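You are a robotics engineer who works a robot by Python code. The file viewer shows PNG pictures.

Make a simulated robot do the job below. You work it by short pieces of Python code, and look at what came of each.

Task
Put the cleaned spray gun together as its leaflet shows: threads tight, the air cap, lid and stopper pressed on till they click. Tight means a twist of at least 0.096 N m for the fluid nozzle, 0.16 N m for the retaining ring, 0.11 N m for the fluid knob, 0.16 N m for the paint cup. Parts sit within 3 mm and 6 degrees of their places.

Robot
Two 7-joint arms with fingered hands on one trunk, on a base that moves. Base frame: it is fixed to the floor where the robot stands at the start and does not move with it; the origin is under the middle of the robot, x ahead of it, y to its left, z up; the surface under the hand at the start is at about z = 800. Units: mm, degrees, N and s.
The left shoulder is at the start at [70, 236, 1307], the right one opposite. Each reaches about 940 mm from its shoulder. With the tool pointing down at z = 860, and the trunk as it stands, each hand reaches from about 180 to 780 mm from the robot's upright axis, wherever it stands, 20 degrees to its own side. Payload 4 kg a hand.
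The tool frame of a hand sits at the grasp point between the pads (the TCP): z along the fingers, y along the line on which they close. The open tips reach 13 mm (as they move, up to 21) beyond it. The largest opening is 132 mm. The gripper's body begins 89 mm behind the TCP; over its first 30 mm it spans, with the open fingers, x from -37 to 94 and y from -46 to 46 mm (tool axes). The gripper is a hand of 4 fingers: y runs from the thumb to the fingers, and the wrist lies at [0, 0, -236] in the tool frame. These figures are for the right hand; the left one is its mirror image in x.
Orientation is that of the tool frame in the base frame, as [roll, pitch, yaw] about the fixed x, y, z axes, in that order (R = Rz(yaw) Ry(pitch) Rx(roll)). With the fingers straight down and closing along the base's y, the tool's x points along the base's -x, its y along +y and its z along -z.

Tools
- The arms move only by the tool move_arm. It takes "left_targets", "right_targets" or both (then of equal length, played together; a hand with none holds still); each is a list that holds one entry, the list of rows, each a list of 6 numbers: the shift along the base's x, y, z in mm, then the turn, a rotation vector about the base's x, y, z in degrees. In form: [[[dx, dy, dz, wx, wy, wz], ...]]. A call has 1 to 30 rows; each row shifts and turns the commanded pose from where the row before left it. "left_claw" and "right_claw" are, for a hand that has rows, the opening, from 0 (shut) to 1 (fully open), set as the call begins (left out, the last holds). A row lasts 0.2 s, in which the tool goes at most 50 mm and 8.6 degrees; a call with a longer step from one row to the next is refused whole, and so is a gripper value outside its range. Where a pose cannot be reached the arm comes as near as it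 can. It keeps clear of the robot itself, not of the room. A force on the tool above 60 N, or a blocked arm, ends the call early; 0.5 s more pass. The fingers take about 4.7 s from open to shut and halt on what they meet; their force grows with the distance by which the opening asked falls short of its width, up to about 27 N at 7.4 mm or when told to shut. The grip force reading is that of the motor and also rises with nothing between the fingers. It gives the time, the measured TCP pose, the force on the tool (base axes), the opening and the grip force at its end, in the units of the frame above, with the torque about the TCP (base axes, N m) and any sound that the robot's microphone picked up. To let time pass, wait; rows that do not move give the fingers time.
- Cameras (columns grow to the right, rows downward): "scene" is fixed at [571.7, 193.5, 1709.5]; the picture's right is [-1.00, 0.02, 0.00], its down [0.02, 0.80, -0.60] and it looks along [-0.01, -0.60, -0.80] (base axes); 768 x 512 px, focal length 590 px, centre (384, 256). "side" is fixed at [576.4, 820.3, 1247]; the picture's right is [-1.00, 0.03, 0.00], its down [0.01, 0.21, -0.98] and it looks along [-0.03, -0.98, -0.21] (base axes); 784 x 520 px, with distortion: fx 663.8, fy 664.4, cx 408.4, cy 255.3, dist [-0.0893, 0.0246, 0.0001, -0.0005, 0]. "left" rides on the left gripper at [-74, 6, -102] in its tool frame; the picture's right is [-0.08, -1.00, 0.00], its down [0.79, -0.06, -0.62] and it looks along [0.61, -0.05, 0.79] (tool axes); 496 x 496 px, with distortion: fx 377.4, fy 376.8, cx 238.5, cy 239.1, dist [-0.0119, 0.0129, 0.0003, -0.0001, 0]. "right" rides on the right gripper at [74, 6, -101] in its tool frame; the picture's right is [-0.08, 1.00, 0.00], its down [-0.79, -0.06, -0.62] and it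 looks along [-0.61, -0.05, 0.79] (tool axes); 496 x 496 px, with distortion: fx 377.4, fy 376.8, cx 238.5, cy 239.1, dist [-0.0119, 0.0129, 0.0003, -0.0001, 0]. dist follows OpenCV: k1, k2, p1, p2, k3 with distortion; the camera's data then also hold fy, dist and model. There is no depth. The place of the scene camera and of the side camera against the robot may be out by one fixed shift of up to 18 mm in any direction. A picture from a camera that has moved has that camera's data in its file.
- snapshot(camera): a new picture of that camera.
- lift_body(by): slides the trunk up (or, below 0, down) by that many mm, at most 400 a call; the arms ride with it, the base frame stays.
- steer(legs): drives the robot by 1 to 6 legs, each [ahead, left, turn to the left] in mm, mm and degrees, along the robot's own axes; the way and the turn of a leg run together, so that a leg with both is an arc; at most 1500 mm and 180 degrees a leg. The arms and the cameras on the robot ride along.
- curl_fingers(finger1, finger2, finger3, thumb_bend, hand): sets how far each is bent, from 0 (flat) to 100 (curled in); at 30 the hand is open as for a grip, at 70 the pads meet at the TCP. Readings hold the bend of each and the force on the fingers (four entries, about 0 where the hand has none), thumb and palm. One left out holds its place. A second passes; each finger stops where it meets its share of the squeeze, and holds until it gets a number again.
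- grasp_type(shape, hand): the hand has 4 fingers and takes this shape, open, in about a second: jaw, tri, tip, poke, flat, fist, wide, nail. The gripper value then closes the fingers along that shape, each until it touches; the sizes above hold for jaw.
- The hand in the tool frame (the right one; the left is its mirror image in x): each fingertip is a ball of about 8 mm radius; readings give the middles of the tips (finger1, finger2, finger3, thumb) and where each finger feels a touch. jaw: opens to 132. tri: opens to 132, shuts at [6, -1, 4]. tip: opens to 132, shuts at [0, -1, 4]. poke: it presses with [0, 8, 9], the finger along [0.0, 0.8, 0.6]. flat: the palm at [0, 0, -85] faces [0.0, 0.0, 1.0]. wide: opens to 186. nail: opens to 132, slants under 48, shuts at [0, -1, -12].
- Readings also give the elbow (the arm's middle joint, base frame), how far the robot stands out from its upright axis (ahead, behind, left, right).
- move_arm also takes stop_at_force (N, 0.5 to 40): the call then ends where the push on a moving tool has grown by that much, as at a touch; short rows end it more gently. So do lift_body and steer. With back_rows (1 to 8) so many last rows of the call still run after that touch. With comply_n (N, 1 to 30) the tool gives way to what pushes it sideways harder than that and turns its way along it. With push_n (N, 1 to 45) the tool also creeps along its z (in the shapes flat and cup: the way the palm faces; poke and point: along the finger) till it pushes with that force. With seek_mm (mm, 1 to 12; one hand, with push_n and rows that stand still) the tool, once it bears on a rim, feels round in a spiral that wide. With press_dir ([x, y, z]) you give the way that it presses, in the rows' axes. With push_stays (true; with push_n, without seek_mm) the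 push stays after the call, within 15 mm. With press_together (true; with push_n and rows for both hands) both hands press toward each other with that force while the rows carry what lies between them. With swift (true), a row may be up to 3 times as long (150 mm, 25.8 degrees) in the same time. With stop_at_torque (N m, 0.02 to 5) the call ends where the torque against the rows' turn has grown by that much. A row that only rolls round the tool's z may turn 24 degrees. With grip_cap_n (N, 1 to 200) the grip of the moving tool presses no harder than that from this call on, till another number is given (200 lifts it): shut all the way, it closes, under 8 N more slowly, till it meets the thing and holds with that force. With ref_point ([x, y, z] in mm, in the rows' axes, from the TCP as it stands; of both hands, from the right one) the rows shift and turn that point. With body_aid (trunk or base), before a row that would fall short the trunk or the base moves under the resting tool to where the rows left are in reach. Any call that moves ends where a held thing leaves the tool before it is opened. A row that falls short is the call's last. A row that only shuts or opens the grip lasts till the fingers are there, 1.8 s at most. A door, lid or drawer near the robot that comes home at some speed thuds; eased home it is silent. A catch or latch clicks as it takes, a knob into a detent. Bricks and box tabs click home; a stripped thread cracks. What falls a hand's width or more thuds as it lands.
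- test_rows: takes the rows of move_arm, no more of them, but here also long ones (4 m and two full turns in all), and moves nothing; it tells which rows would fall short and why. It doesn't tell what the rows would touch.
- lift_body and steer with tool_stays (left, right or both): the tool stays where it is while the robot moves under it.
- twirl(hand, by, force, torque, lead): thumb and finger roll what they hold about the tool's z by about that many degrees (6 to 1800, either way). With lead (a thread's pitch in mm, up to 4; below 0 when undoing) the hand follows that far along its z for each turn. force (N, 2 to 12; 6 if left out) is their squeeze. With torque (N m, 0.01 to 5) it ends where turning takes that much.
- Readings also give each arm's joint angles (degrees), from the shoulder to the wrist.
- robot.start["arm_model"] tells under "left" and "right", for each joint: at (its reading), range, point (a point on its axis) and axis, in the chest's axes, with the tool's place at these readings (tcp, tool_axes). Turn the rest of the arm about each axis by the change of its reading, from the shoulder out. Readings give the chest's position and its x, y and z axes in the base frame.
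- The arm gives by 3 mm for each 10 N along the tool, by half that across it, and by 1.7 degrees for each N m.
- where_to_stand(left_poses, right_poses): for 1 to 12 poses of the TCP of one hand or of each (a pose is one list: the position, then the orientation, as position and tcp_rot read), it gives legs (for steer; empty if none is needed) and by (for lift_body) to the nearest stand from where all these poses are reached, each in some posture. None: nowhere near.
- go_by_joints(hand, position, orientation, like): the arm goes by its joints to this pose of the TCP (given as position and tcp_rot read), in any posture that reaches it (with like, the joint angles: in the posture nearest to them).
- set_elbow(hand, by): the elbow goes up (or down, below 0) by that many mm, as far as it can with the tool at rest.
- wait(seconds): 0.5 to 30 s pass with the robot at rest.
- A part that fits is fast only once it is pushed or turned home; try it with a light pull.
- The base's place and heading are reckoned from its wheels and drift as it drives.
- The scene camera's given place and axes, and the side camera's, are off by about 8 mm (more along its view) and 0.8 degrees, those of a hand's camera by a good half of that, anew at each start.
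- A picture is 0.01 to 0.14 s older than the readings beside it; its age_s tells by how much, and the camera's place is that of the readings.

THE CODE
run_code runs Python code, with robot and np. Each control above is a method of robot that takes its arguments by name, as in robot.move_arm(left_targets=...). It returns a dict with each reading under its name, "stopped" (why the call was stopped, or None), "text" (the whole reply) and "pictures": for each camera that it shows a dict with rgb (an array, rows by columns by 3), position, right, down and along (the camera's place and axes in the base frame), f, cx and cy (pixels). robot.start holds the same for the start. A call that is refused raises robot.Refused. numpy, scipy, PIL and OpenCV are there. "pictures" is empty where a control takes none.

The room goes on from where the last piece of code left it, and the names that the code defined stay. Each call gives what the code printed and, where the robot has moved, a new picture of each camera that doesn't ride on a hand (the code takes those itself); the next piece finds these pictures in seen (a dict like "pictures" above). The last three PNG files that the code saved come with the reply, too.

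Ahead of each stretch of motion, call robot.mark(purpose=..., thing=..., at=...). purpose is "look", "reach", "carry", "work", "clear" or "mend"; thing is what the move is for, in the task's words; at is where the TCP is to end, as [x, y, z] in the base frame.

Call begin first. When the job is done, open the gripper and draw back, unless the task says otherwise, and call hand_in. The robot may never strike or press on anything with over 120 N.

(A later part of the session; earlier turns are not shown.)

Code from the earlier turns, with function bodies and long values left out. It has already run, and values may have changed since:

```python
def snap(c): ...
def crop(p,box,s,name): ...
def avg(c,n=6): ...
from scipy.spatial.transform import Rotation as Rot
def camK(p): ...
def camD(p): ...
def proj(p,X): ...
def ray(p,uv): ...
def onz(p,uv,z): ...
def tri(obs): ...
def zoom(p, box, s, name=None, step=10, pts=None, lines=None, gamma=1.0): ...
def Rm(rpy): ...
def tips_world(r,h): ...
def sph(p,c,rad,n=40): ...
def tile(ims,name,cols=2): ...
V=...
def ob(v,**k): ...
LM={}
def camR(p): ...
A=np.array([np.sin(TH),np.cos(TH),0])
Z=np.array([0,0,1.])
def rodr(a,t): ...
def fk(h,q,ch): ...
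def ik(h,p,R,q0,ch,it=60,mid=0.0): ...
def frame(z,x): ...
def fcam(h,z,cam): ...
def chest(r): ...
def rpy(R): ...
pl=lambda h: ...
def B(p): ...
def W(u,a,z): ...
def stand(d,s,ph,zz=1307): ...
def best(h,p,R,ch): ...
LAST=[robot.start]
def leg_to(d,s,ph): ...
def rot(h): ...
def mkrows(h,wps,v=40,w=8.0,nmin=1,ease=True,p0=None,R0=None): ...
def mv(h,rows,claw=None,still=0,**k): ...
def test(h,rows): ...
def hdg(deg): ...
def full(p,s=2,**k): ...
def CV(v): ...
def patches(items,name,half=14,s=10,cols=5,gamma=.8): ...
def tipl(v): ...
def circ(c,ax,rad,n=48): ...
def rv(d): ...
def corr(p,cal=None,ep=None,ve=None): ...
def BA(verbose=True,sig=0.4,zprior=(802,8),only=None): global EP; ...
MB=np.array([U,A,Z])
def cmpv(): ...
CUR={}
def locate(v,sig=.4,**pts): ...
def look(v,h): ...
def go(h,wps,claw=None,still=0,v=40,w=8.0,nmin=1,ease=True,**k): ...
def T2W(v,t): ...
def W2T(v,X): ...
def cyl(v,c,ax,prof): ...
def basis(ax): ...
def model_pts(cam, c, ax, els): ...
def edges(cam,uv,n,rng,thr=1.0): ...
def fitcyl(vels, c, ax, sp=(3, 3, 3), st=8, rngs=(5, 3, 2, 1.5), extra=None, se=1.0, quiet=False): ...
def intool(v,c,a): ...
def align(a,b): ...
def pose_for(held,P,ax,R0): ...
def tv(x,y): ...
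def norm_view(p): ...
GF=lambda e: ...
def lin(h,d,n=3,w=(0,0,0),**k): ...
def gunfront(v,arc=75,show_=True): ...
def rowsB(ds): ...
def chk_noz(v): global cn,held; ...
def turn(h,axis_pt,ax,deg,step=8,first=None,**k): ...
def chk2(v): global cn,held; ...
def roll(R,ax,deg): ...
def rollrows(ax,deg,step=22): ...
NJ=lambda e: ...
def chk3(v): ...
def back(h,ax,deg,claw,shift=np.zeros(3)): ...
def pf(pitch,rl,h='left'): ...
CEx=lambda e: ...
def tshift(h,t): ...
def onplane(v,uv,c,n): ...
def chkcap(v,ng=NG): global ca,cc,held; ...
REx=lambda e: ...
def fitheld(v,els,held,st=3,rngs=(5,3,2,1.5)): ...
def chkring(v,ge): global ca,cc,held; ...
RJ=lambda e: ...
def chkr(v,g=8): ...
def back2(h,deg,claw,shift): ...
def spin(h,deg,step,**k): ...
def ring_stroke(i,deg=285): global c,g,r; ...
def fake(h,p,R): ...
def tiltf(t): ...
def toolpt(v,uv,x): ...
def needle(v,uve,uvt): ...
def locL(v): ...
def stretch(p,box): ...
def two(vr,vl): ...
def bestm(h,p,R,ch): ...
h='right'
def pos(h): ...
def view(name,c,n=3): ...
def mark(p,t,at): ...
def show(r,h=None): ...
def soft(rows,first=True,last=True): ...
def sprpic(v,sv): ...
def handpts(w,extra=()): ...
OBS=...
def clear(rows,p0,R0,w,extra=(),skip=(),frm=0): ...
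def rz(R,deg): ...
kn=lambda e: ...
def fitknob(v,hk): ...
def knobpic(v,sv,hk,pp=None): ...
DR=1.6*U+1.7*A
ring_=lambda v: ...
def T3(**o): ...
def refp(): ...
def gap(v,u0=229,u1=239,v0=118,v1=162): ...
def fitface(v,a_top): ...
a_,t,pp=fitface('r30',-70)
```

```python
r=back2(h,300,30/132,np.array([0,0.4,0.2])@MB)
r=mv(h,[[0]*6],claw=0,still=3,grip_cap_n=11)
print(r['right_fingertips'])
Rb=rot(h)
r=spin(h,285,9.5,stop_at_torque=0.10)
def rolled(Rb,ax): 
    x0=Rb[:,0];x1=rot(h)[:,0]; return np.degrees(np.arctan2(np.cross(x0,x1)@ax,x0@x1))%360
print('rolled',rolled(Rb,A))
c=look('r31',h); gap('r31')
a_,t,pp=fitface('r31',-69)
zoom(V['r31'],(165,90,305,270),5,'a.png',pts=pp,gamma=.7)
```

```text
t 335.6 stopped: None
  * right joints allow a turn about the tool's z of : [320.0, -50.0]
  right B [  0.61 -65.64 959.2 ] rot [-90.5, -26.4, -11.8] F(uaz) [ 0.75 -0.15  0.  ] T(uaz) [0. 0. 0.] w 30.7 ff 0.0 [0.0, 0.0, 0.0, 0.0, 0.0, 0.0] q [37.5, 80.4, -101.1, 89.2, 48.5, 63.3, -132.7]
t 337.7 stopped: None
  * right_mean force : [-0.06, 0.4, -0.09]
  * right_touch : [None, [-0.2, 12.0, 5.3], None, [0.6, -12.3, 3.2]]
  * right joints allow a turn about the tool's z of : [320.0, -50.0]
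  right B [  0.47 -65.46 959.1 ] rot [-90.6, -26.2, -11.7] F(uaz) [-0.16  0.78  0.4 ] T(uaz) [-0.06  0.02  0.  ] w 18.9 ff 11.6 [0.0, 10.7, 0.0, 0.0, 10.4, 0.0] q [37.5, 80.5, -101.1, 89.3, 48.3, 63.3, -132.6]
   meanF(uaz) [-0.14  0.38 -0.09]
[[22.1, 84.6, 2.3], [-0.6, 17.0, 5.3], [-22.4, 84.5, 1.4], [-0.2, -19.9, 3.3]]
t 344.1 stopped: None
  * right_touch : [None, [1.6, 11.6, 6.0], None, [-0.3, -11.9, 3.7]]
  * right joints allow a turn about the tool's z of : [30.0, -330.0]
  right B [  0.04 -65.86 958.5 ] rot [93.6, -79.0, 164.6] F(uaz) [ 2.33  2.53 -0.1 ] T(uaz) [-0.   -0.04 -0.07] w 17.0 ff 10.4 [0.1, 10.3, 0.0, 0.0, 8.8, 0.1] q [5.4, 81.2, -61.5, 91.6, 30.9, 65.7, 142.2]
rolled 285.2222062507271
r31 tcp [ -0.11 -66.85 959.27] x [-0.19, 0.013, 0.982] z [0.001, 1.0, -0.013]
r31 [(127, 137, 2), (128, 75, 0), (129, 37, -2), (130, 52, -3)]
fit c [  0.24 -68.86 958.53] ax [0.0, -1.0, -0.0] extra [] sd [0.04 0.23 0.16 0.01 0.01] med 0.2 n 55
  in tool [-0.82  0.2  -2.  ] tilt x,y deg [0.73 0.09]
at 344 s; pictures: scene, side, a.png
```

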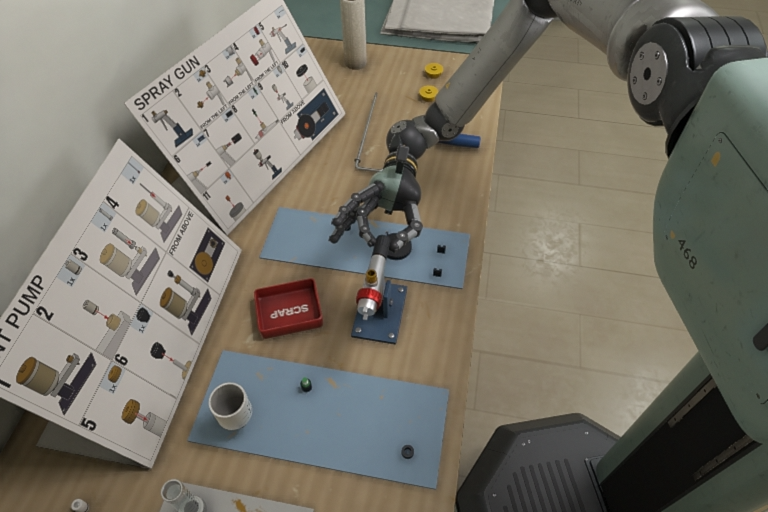

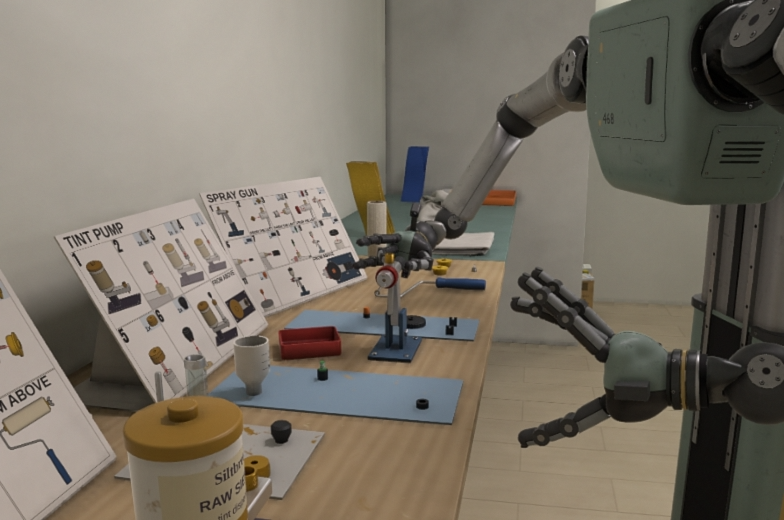

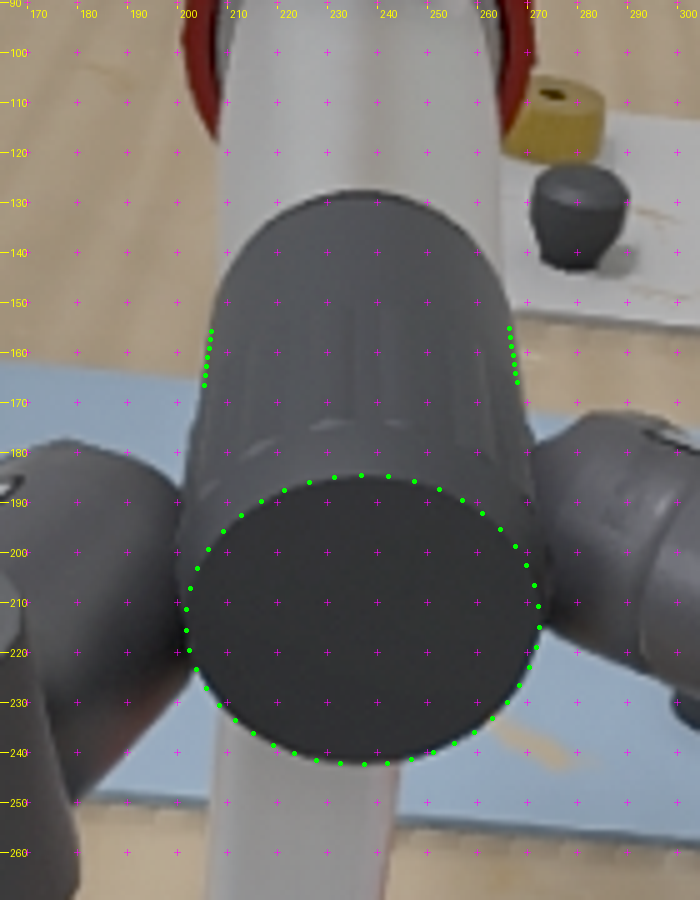

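```python
r=back2(h,305,30/132,np.array([0.1,0.3,0.2])@MB)
r=mv(h,[[0]*6],claw=0,still=2,grip_cap_n=11)
Rb=rot(h)
r=spin(h,285,9.5,stop_at_torque=0.10)
print('rolled',rolled(Rb,A))
c=look('r32',h); gap('r32')
a_,t,pp=fitface('r32',-68)
zoom(V['r32'],(165,90,305,270),5,'a.png',pts=pp,gamma=.7)
```

```text
t 348.8 stopped: None
  * right joints allow a turn about the tool's z of : [340.0, -20.0]
  right B [ -0.44 -66.98 959.4 ] rot [-90.8, -46.4, -11.3] F(uaz) [-0.45 -0.3  -0.9 ] T(uaz) [-0.01 -0.   -0.02] w 30.8 ff 0.1 [0.0, 0.0, 0.0, 0.0, 0.0, 0.0] q [39.5, 80.2, -103.5, 88.8, 49.7, 63.3, -152.0]
t 350.7 stopped: None
  * right_mean force : [0.06, 0.23, -0.03]
  * right_touch : [None, [0.6, 10.8, 4.2], None, [-0.7, -11.3, 2.1]]
  * right joints allow a turn about the tool's z of : [340.0, -20.0]
  right B [ -0.26 -66.84 960.3 ] rot [-90.7, -46.2, -11.5] F(uaz) [-0.63  0.58  0.1 ] T(uaz) [-0.03  0.04 -0.01] w 18.8 ff 11.7 [0.0, 9.6, 0.0, 0.1, 10.1, 0.1] q [39.5, 80.2, -103.5, 88.9, 49.5, 63.2, -151.9]
   meanF(uaz) [ 0.01  0.24 -0.03]
t 357.5 stopped: stopped in row 30 (right hand): the torque grew by the amount asked; the commanded pose is now the measured one
  * right_touch : [None, [0.0, 10.7, 4.8], None, [0.0, -11.1, 1.9]]
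  * right joints allow a turn about the tool's z of : [50.0, -310.0]
  * stopped in row 30 (right hand) : the torque grew by the amount asked; the commanded pose is now the measured one
  right B [ -1.26 -65.52 960.9 ] rot [90.9, -58.2, 166.8] F(uaz) [-0.32  1.06 -0.7 ] T(uaz) [ 0.02 -0.12  0.  ] w 18.4 ff 11.3 [0.1, 9.8, 0.1, 0.1, 10.6, 0.1] q [11.6, 81.6, -69.5, 91.5, 35.2, 64.9, 123.9]
rolled 284.410570232442
r32 tcp [ -0.75 -65.66 961.17] x [-0.527, 0.012, 0.85] z [0.009, 1.0, -0.009]
r32 [(130, 147, -1), (131, 100, -2), (132, 51, -3)]
fit c [  0.72 -66.79 959.52] ax [0.0, -1.0, -0.0] extra [] sd [0.09 0.26 0.15 0.01 0.01] med 0.18 n 48
  in tool [-2.18  0.38 -1.1 ] tilt x,y deg [ 0.68 -0.17]
at 358 s; pictures: scene, side, a.png
```

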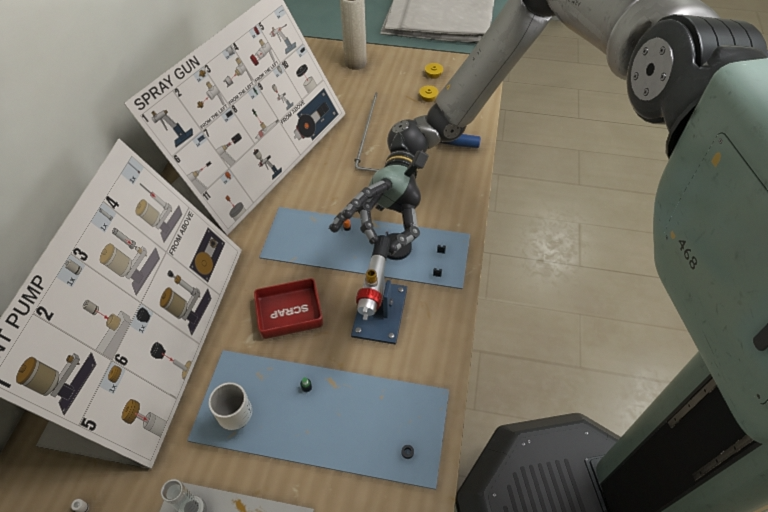

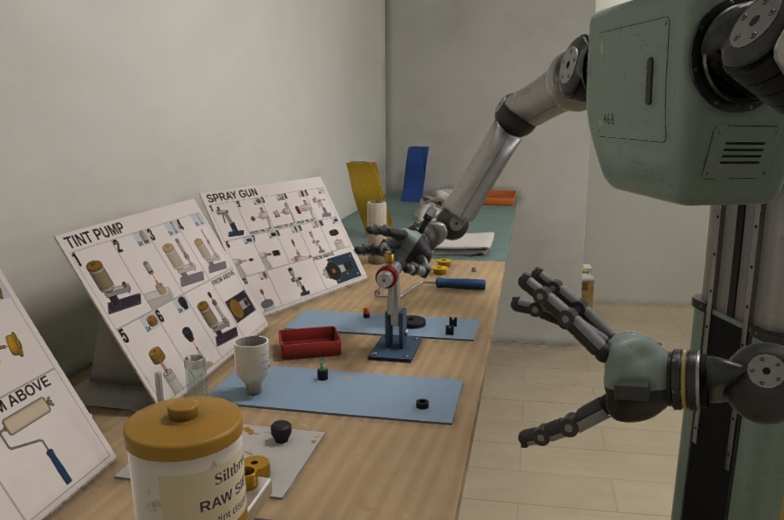

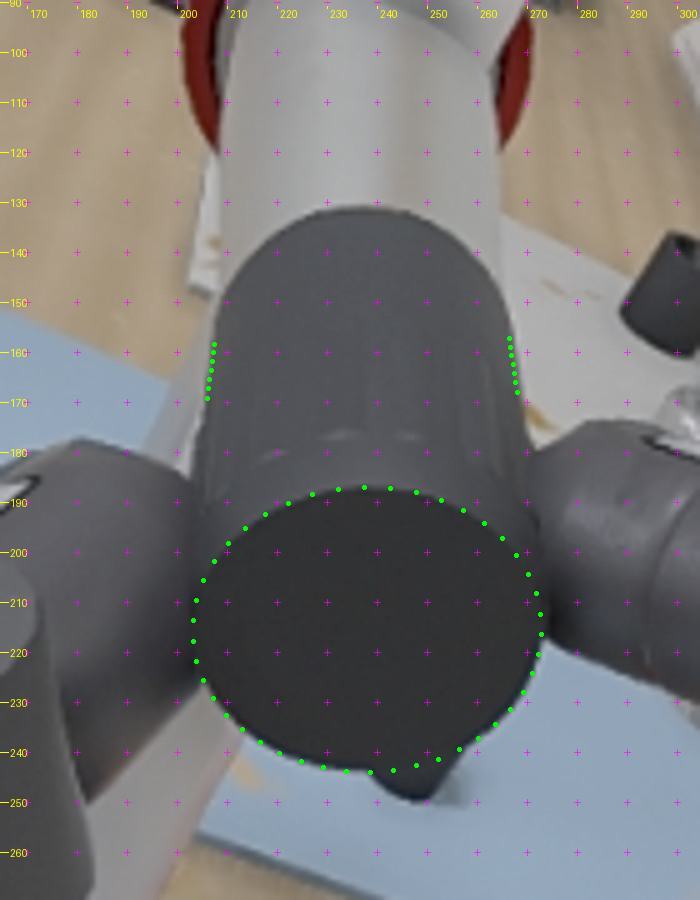

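```python
CUR.pop(h,None)
r=mv(h,[[0]*6]+[[0,0,0]+list(A*1.0)]*8,claw=0,still=2,grip_cap_n=16)
ts=[(MB@r['right_ft_torque'])[1]]
for i in range(3):
    s_=robot.snapshot(camera='right'); 
    if 'right_ft_torque' in s_: ts.append((MB@s_['right_ft_torque'])[1])
print(ts)
```

```text
t 359.8 stopped: None
  * right_mean force : [0.11, 0.73, -0.05]
  * right_touch : [None, [-0.3, 12.0, 4.4], None, [0.0, -11.7, 2.1]]
  * right joints allow a turn about the tool's z of : [40.0, -320.0]
  right B [ -1.42 -65.25 960.9 ] rot [91.1, -66.1, 167.0] F(uaz) [0.04 0.31 0.6 ] T(uaz) [ 0.03 -0.17 -0.08] w 18.5 ff 16.3 [0.0, 14.9, 0.0, 0.1, 15.3, 0.0] q [10.7, 81.4, -68.2, 91.5, 34.4, 65.2, 131.4]
   meanF(uaz) [-0.04  0.74 -0.05]
[np.float64(-0.16637705513007695)]
at 360 s; pictures: scene, side
```

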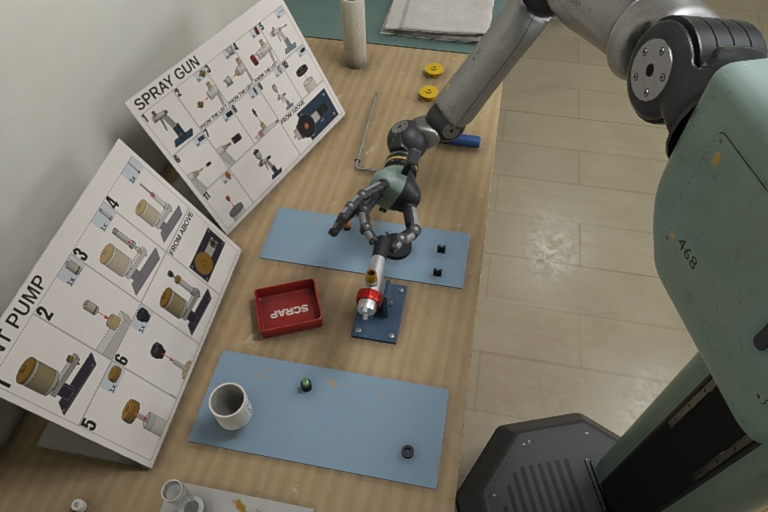

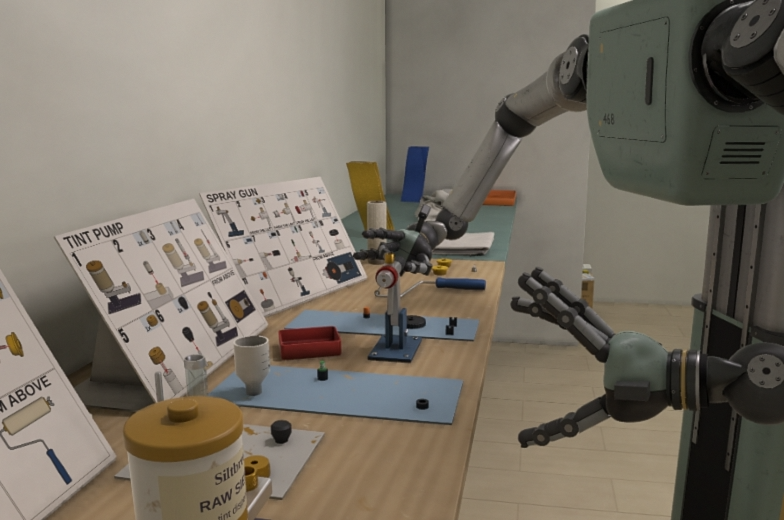

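```python
for i in range(2):
    r=show(robot.wait(seconds=0.5),h); ts.append((MB@r['right_ft_torque'])[1])
print(np.round(ts,3),np.mean(ts))
```

```text
t 360.3 stopped: None
  * right_mean force : [0.42, 0.64, -0.15]
  * right_touch : [None, [0.0, 11.9, 4.6], None, [0.0, -11.2, 2.4]]
  right B [ -1.42 -65.25 960.9 ] rot [91.1, -66.1, 167.0] F(uaz) [1.01 1.54 0.5 ] T(uaz) [ 0.05 -0.14 -0.06] w 18.5 ff 15.6 [0.1, 14.9, 0.0, 0.0, 15.4, 0.1] q [10.7, 81.4, -68.2, 91.5, 34.4, 65.2, 131.4]
   meanF(uaz) [ 0.28  0.71 -0.15]
t 360.8 stopped: None
  * right_mean force : [-0.05, 1.04, 0.19]
  * right_touch : [None, [-0.4, 12.4, 4.0], None, [0.3, -10.8, 2.4]]
  right B [ -1.42 -65.25 960.9 ] rot [91.1, -66.1, 167.1] F(uaz) [0.31 0.47 0.5 ] T(uaz) [ 0.01 -0.18 -0.03] w 18.5 ff 16.0 [0.0, 14.8, 0.0, 0.0, 15.3, 0.0] q [10.7, 81.4, -68.2, 91.5, 34.4, 65.2, 131.4]
   meanF(uaz) [-0.26  1.01  0.19]
[-0.17 -0.14 -0.18] -0.16379926058748384
at 361 s; pictures: scene, side
```

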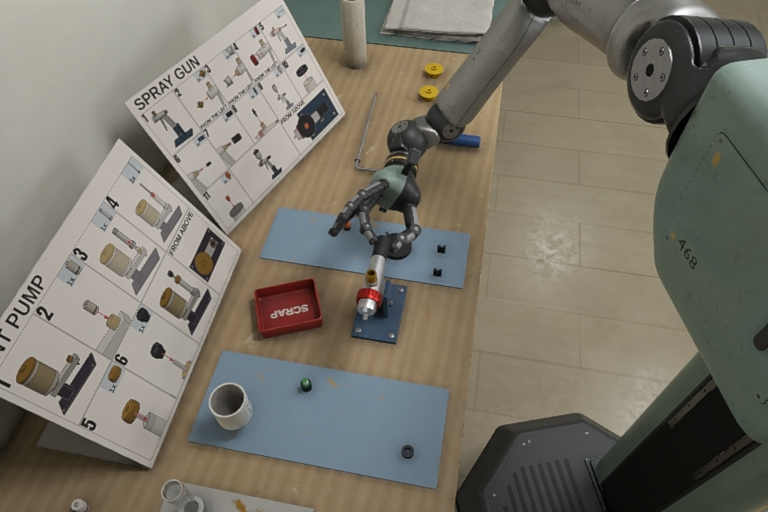

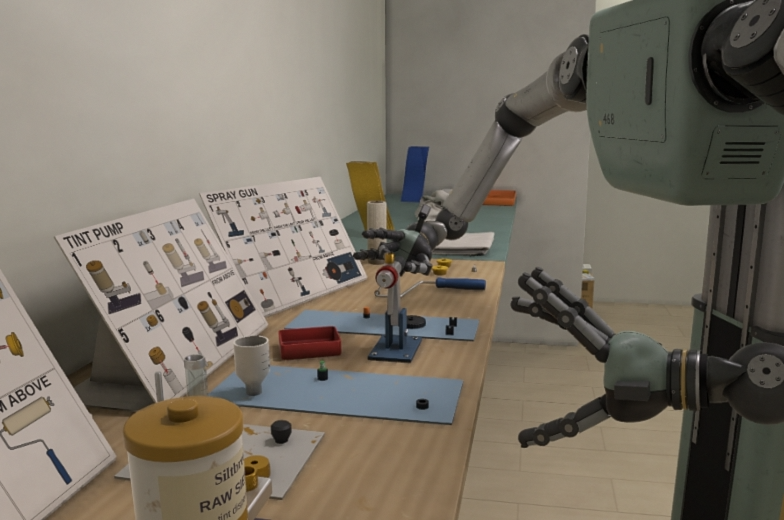

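```python
F=LM['fil_top']
cand=[]
for v in V:
    try:
        c_=CV(v); uv=proj(c_,(F-12*Z)[None])[0]; d=F-c_['position']
        Hh,Ww=V[v]['rgb'].shape[:2]
        if 20<uv[0]<Ww-20 and 20<uv[1]<Hh-20 and d@c_['_R'][2]>0: cand.append((round(np.linalg.norm(d)/V[v]['f'],2),v,round(np.degrees(np.arcsin(-d[2]/np.linalg.norm(d)))),uv.round().tolist()))
    except Exception as e: pass
print(sorted(cand)[:25])
ims=[]
for v in ['r13','r2','r12','sd20']:
    uv=proj(CV(v),(F-13*Z)[None])[0]; s_=np.linalg.norm(F-CV(v)['position'])/V[v]['f']; hw=22/s_
    for L_ in (None,cyl(v,F,Z,[(0,4.3),(-11,6.5),(-13,8.7),(-30.3,8.7)])):
        ims.append(zoom(V[v],(uv[0]-hw,uv[1]-hw,uv[0]+hw,uv[1]+hw),220/hw,lines=L_,gamma=.6))
tile(ims,'a.png',cols=4)
```

```text
[(np.float64(0.4), 'l28', 34, [136.0, 321.0]), (np.float64(0.4), 'l29', 33, [130.0, 326.0]), (np.float64(0.43), 'r13', 54, [428.0, 134.0]), (np.float64(0.47), 'l27', 45, [149.0, 256.0]), (np.float64(0.72), 'l5', 19, [97.0, 456.0]), (np.float64(0.72), 'l6', 18, [93.0, 458.0]), (np.float64(0.75), 'l4', 26, [112.0, 398.0]), (np.float64(0.77), 'l8', 27, [110.0, 389.0]), (np.float64(0.78), 'l7', 27, [109.0, 388.0]), (np.float64(0.89), 'l48', 25, [405.0, 375.0]), (np.float64(0.89), 'l49', 25, [404.0, 374.0]), (np.float64(0.89), 'l50', 25, [404.0, 374.0]), (np.float64(0.89), 'l51', 25, [404.0, 373.0]), (np.float64(0.89), 'l52', 25, [404.0, 374.0]), (np.float64(0.95), 'l3', 41, [189.0, 299.0]), (np.float64(0.96), 'r9', 29, [139.0, 159.0]), (np.float64(0.97), 'r27', 32, [322.0, 215.0]), (np.float64(0.98), 'r29', 32, [352.0, 198.0]), (np.float64(0.98), 'r30', 32, [351.0, 194.0]), (np.float64(0.99), 'r31', 31, [311.0, 216.0]), (np.float64(1.0), 'l35', 19, [379.0, 451.0]), (np.float64(1.0), 'r32', 30, [251.0, 232.0]), (np.float64(1.01), 'l38',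 22, [374.0, 433.0]), (np.float64(1.11), 'l2', 57, [459.0, 80.0]), (np.float64(1.12), 'r8', 25, [157.0, 190.0])]
at 361 s; pictures: a.png
```

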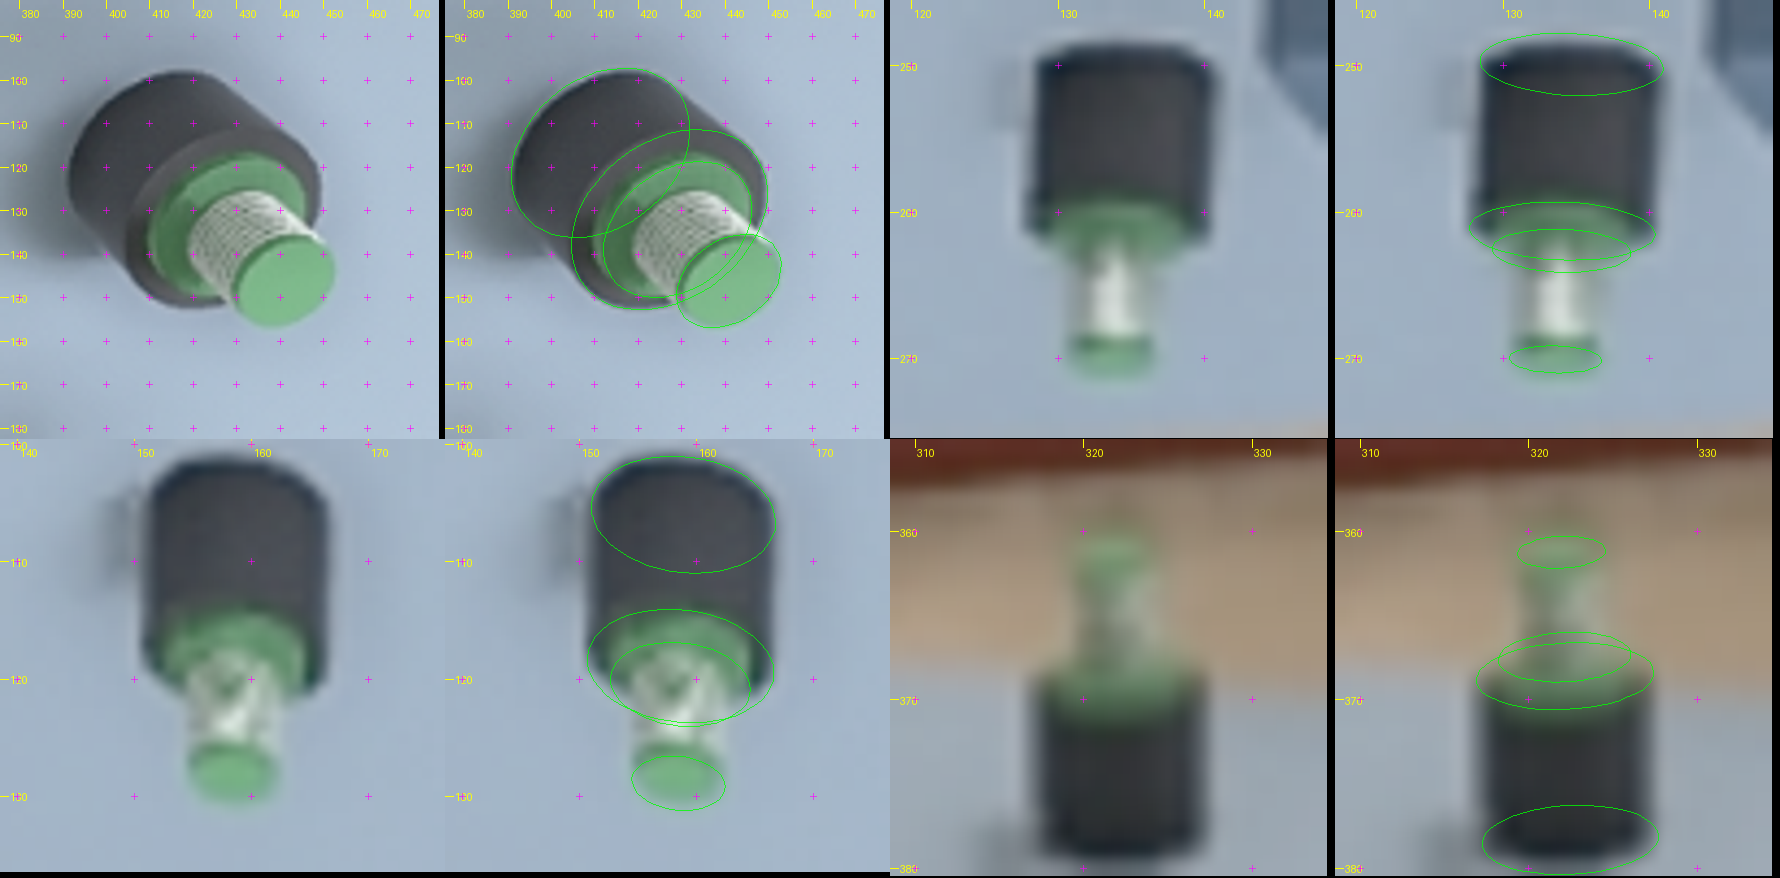

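```python
OBS.pop('spring'); OBS['gun']=(W(-.6,-58,959.9),W(-.6,45,959.9),14)
Rz_=lambda d:Rot.from_rotvec(Z*d,degrees=True).as_matrix()
def simq(rows,p0,R0):
    q=np.array(LAST[0]['right_joint angles']);p=p0.copy();R=R0.copy();o=[]
    for r_ in rows:
        p=p+np.array(r_[:3]);R=Rot.from_rotvec(r_[3:],degrees=True).as_matrix()@R
        q=ik(h,p-DR,R,q,chest(LAST[0]))[0]; o.append(np.round(q).astype(int).tolist())
    print(o[::2],o[-1])
print([j['range'] for j in robot.start['arm_model']['right']['joints']] if 'joints' in robot.start['arm_model']['right'] else robot.start['arm_model']['right'].keys())
p0,R0=pos(h),rot(h)
for yaw in (0,8):
    Rf=Rz_(yaw)@rz(tiltf(46),180)
    pg=F-3.4*Z-Rf@np.array([0,-0.5,4.0])
    wps=[(p0-24*A,R0),(W(75,-75,975),rz(tiltf(72),170)),(W(105,50,940),Rf),(pg+Z*55,Rf),(pg+Z*30,Rf)]
    rows=mkrows(h,wps+[(pg,Rf)],p0=p0,R0=R0); clear(rows,p0,R0,22,skip=('filter',),frm=1); simq(rows,p0,R0); print(B(pg))
    pi_=LM['inlet']+13.4*Z-3.4*Z-Rf@np.array([0,-0.5,4.0])
    rows2=mkrows(h,wps+[(pg,Rf),(pg+Z*60,Rf),(W(70,100,1030),Rf),(pi_+Z*30,Rf),(pi_,Rf)],p0=p0,R0=R0); simq(rows2,p0,R0)
test(h,rows2[:30])
```

```text
dict_keys(['at', 'range', 'point', 'axis', 'slides', 'tcp', 'tool_axes'])
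{'table': (1, 11, 12), 'gun': (0, 2, 4), 'ring': (18, 8, 6), 'inlet': (32, 10, 8), 'handle': (24, 6, 6), 'trig': (35, 11, 8), 'cup': (21, 11, 16), 'tray': (36, 11, 8)}
[[8, 81, -67, 88, 40, 69, 136], [22, 86, -67, 91, 9, 62, 131], [35, 84, -63, 94, -24, 48, 126], [46, 72, -61, 98, -45, 24, 133], [48, 61, -63, 97, -47, 11, 137], [45, 55, -66, 91, -42, 9, 133]] [44, 54, -67, 88, -41, 10, 131]
[ 89.76 134.07 833.12]
[[8, 81, -67, 88, 40, 69, 136], [20, 86, -67, 92, 12, 62, 131], [34, 85, -63, 93, -21, 51, 126], [44, 75, -61, 97, -41, 29, 131], [49, 64, -63, 97, -48, 14, 137], [46, 57, -65, 94, -44, 9, 135], [45, 55, -66, 91, -42, 9, 133], [50, 61, -62, 101, -49, 9, 141], [55, 67, -58, 110, -55, 12, 149], [51, 78, -55, 119, -51, 16, 151], [46, 90, -57, 126, -42, 19, 150]] [44, 89, -59, 125, -40, 18, 148]
{'table': (1, 11, 12), 'gun': (0, 2, 4), 'ring': (22, 8, 6), 'inlet': (37, 7, 6), 'handle': (28, 6, 6), 'trig': (42, 7, 6), 'cup': (9, 10, 16), 'tray': (34, 11, 8)}
[[8, 81, -67, 88, 40, 69, 136], [22, 86, -67, 91, 9, 62, 131], [37, 82, -63, 92, -29, 50, 122], [51, 69, -63, 92, -52, 29, 124], [53, 58, -65, 91, -53, 18, 129], [49, 52, -68, 84, -48, 16, 125]] [48, 51, -69, 82, -47, 16, 123]
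[ 90.16 134.17 833.12]
[[8, 81, -67, 88, 40, 69, 136], [20, 86, -67, 92, 12, 62, 131], [35, 84, -63, 92, -24, 52, 123], [48, 72, -63, 92, -48, 33, 123], [53, 61, -65, 91, -54, 20, 128], [50, 54, -67, 88, -50, 15, 127], [49, 52, -68, 84, -48, 16, 125], [54, 58, -64, 95, -55, 15, 133], [59, 64, -60, 104, -60, 18, 141], [55, 75, -57, 113, -57, 22, 143], [50, 86, -57, 121, -50, 25, 142]] [48, 85, -59, 120, -48, 24, 140]
22 rows: every row is in reach
right fingertips at the last pose, as now bent (base frame): [[662.0, -299.0, 1021.0], [600.0, -310.0, 1004.0], [659.0, -331.0, 988.0], [566.0, -309.0, 1005.0]]
at 361 s; pictures: scene, side
```

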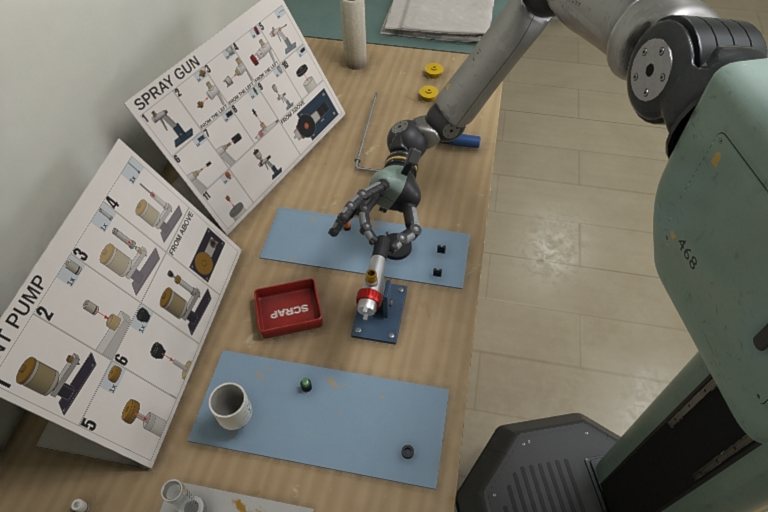

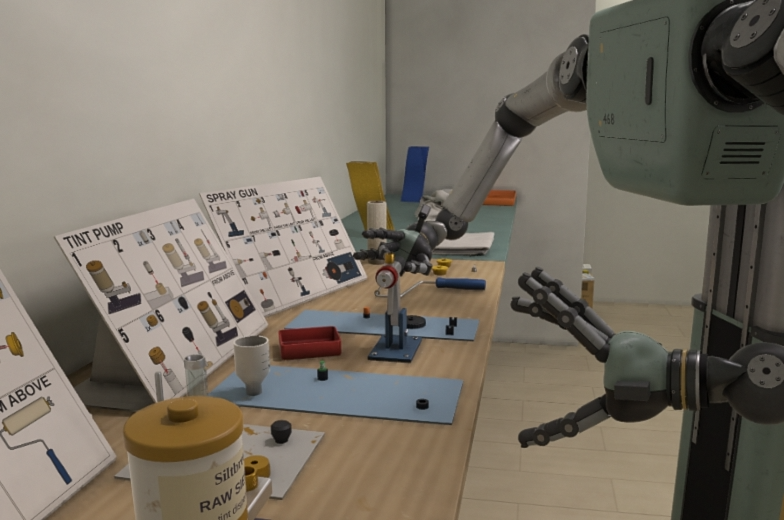

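```python
mark('clear','fluid knob',pos(h)-30*A)
CUR.pop(h,None)
r=mv(h,rowsB([(0,0,0),(0,-10,0),(0,-20,0)]),claw=30/132)
c=look('r33',h)
Rf=Rz_(1.5)@rz(tiltf(46),180)
pg=F-3.4*Z-Rf@np.array([0,-0.5,4.0])
p0,R0=CUR.pop(h)
wps=[(W(55,-98,968),rz(tiltf(80),170)),(W(100,-55,968),rz(tiltf(66),175)),(W(105,60,935),Rf),(pg+Z*52,Rf),(pg+Z*28,Rf)]
rows=mkrows(h,wps,p0=p0,R0=R0); clear(rows,p0,R0,26,skip=('filter',))
mark('reach','filter',pg)
r=mv(h,soft(rows,first=False),claw=20/132,still=2)
c=look('r34',h)
uv=proj(c,F[None])[0]
fp=[(0,4.3),(-12,6.5),(-13.4,8.5),(-30.3,8.5)]
tile([zoom(V['r34'],(uv[0]-45,uv[1]-45,uv[0]+45,uv[1]+45),8,lines=L_,gamma=.6) for L_ in (None,cyl('r34',F,Z,fp))],'a.png')
zoom(V['r33'],(165,50,305,230),5,'b.png',gamma=.7)
```

```text
t 362.7 stopped: None
  * right joints allow a turn about the tool's z of : [40.0, -330.0]
  right B [  0.31 -98.81 960.9 ] rot [91.4, -66.2, 166.7] F(uaz) [0.29 0.06 0.2 ] T(uaz) [-0.01  0.02 -0.01] w 29.3 ff 0.0 [0.0, 0.0, 0.1, 0.1, 0.1, 0.0] q [6.3, 81.5, -65.7, 86.9, 42.3, 69.4, 138.2]
r33 tcp [ -0.47 -99.25 960.76] x [-0.403, 0.01, 0.915] z [0.002, 1.0, -0.01]
{'table': (29, 10, 12), 'gun': (13, 1, 4), 'ring': (18, 8, 6), 'inlet': (32, 7, 6), 'handle': (25, 6, 6), 'trig': (37, 7, 6), 'cup': (18, 10, 16)}
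t 365.7 stopped: None
  * right_mean force : [0.32, -0.4, -0.15]
  * right joints allow a turn about the tool's z of : [40.0, -330.0]
  right B [ 91.55 135.93 859.7 ] rot [179.9, -46.1, 79.5] F(uaz) [ 0.04  0.31 -0.5 ] T(uaz) [0.03 0.03 0.  ] w 20.8 ff 0.0 [0.0, 0.1, 0.1, 0.0, 0.0, 0.0] q [46.9, 55.7, -68.3, 91.9, -42.1, 10.0, 133.3]
   meanF(uaz) [ 0.4  -0.33 -0.15]
r34 tcp [ 91.47 136.49 860.13] x [-0.016, 0.693, 0.721] z [-0.015, 0.721, -0.693]
at 366 s; pictures: scene, side, a.png, b.png
```

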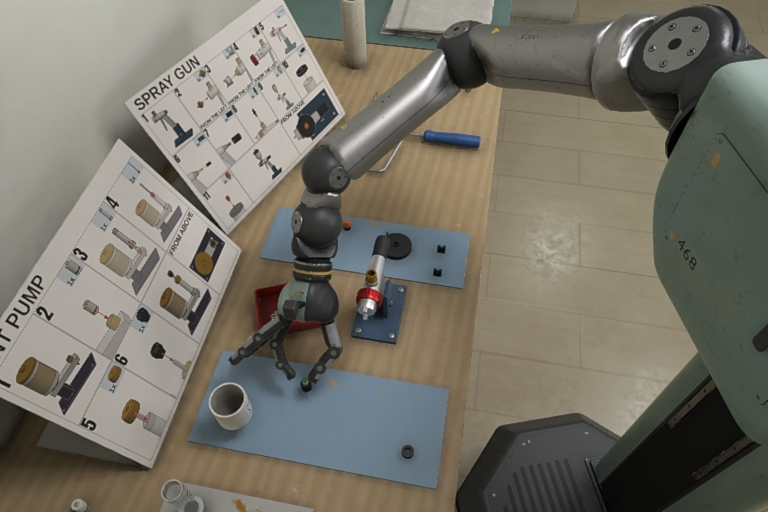

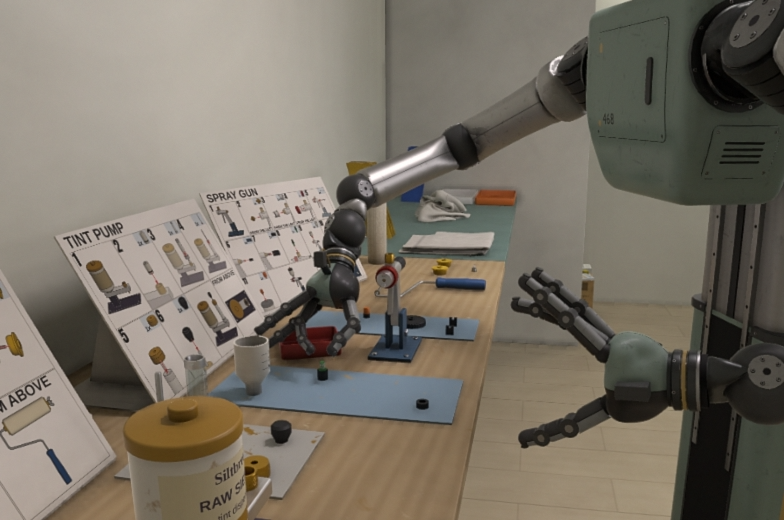

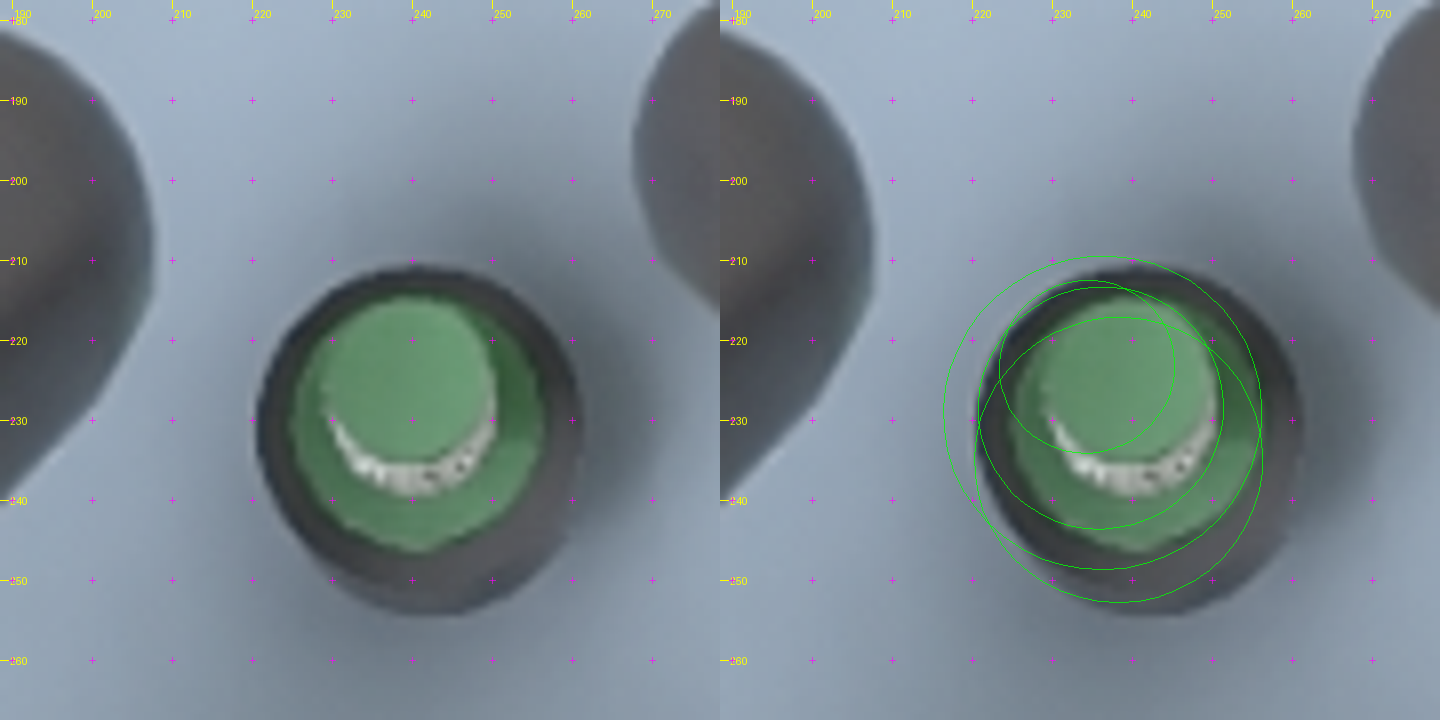

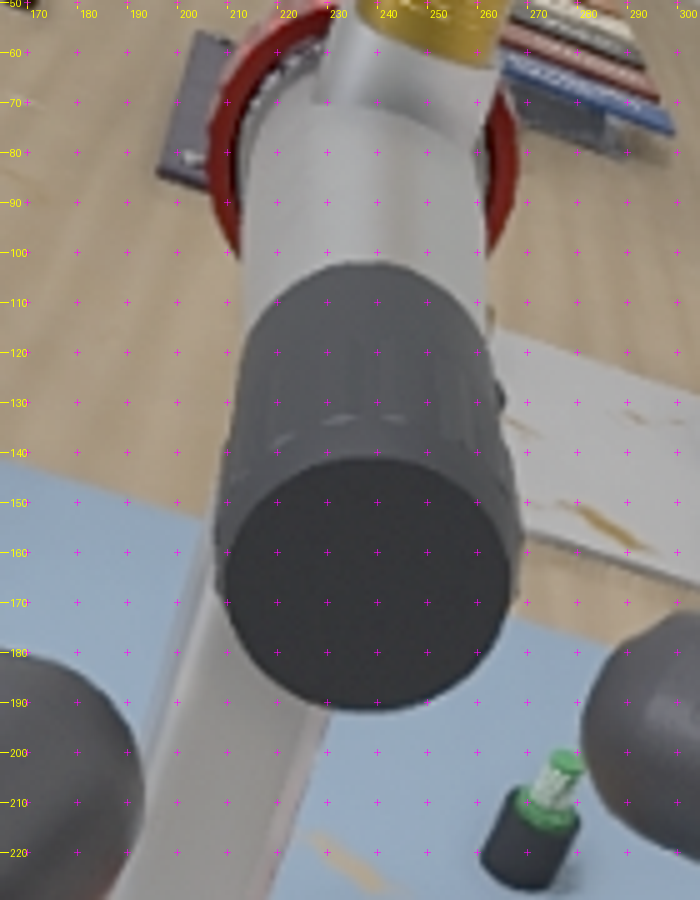

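```python
fe=[('c',-13.4,8.6,95,265),('c',-12,6.7,-100,100)]
cf,_,_,pp=fitcyl({'r34':fe},onz(CV('r34'),(239.5,225.5),F[2]),Z,sp=(3,3,.01),st=.01,rngs=(2,1.5,1))
pg2=cf-3.5*Z-Rf@np.array([0,-0.5,4.0]); print(B(pg2))
r=go(h,[(pg2,Rf)],v=10,still=2)
c=look('r35',h); view('sd28','side')
cf2,_,_,pp=fitcyl({'r35':[('c',-13.4,8.6,130,230),('c',-12,6.7,-60,60)]},cf,Z,sp=(3,3,.01),st=.01,rngs=(3,2,1.5,1))
print('grip point rel. to filter top',MB@(T2W('r35',np.array([0,-.5,4.]))-cf2))
zoom(V['r35'],(185,160,290,255),8,'a.png',lines=cyl('r35',cf2,Z,fp[:3]),gamma=.6)
uv=proj(CV('sd28'),F[None])[0]
zoom(V['sd28'],(uv[0]-70,uv[1]-40,uv[0]+40,uv[1]+30),10,'b.png',gamma=.6,lines=[proj(CV('sd28'),circ(T2W('r35',np.array(t)),A,7.5)) for t in r['right_fingertips']])
```

```text
fit c [ 91.12 136.2  833.74] ax [-0.0, 0.0, 1.0] extra [] sd [0.05 0.05 0.01 0.01 0.01] med 0.24 n 46
[ 91.7  133.34 833.02]
t 367.0 stopped: None
  * right_mean force : [0.29, 0.25, 0.26]
  * right joints allow a turn about the tool's z of : [50.0, -330.0]
  right B [ 89.9  134.05 833.9 ] rot [179.9, -46.1, 79.5] F(uaz) [-0.75  0.15 -0.6 ] T(uaz) [-0.02 -0.   -0.01] w 20.8 ff 0.0 [0.0, 0.1, 0.1, 0.0, 0.1, 0.1] q [45.1, 54.0, -69.1, 88.3, -40.4, 10.9, 130.5]
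   meanF(uaz) [0.23 0.3  0.26]
r35 tcp [ 90.43 133.54 834.16] x [-0.016, 0.693, 0.72] z [-0.014, 0.72, -0.694]
fit c [ 89.85 136.44 833.74] ax [0.0, 0.0, 1.0] extra [] sd [0.06 0.04 0.01 0.01 0.01] med 0.03 n 27
grip point rel. to filter top [ 0.02 -0.02 -2.36]
at 367 s; pictures: scene, side, a.png, b.png
```

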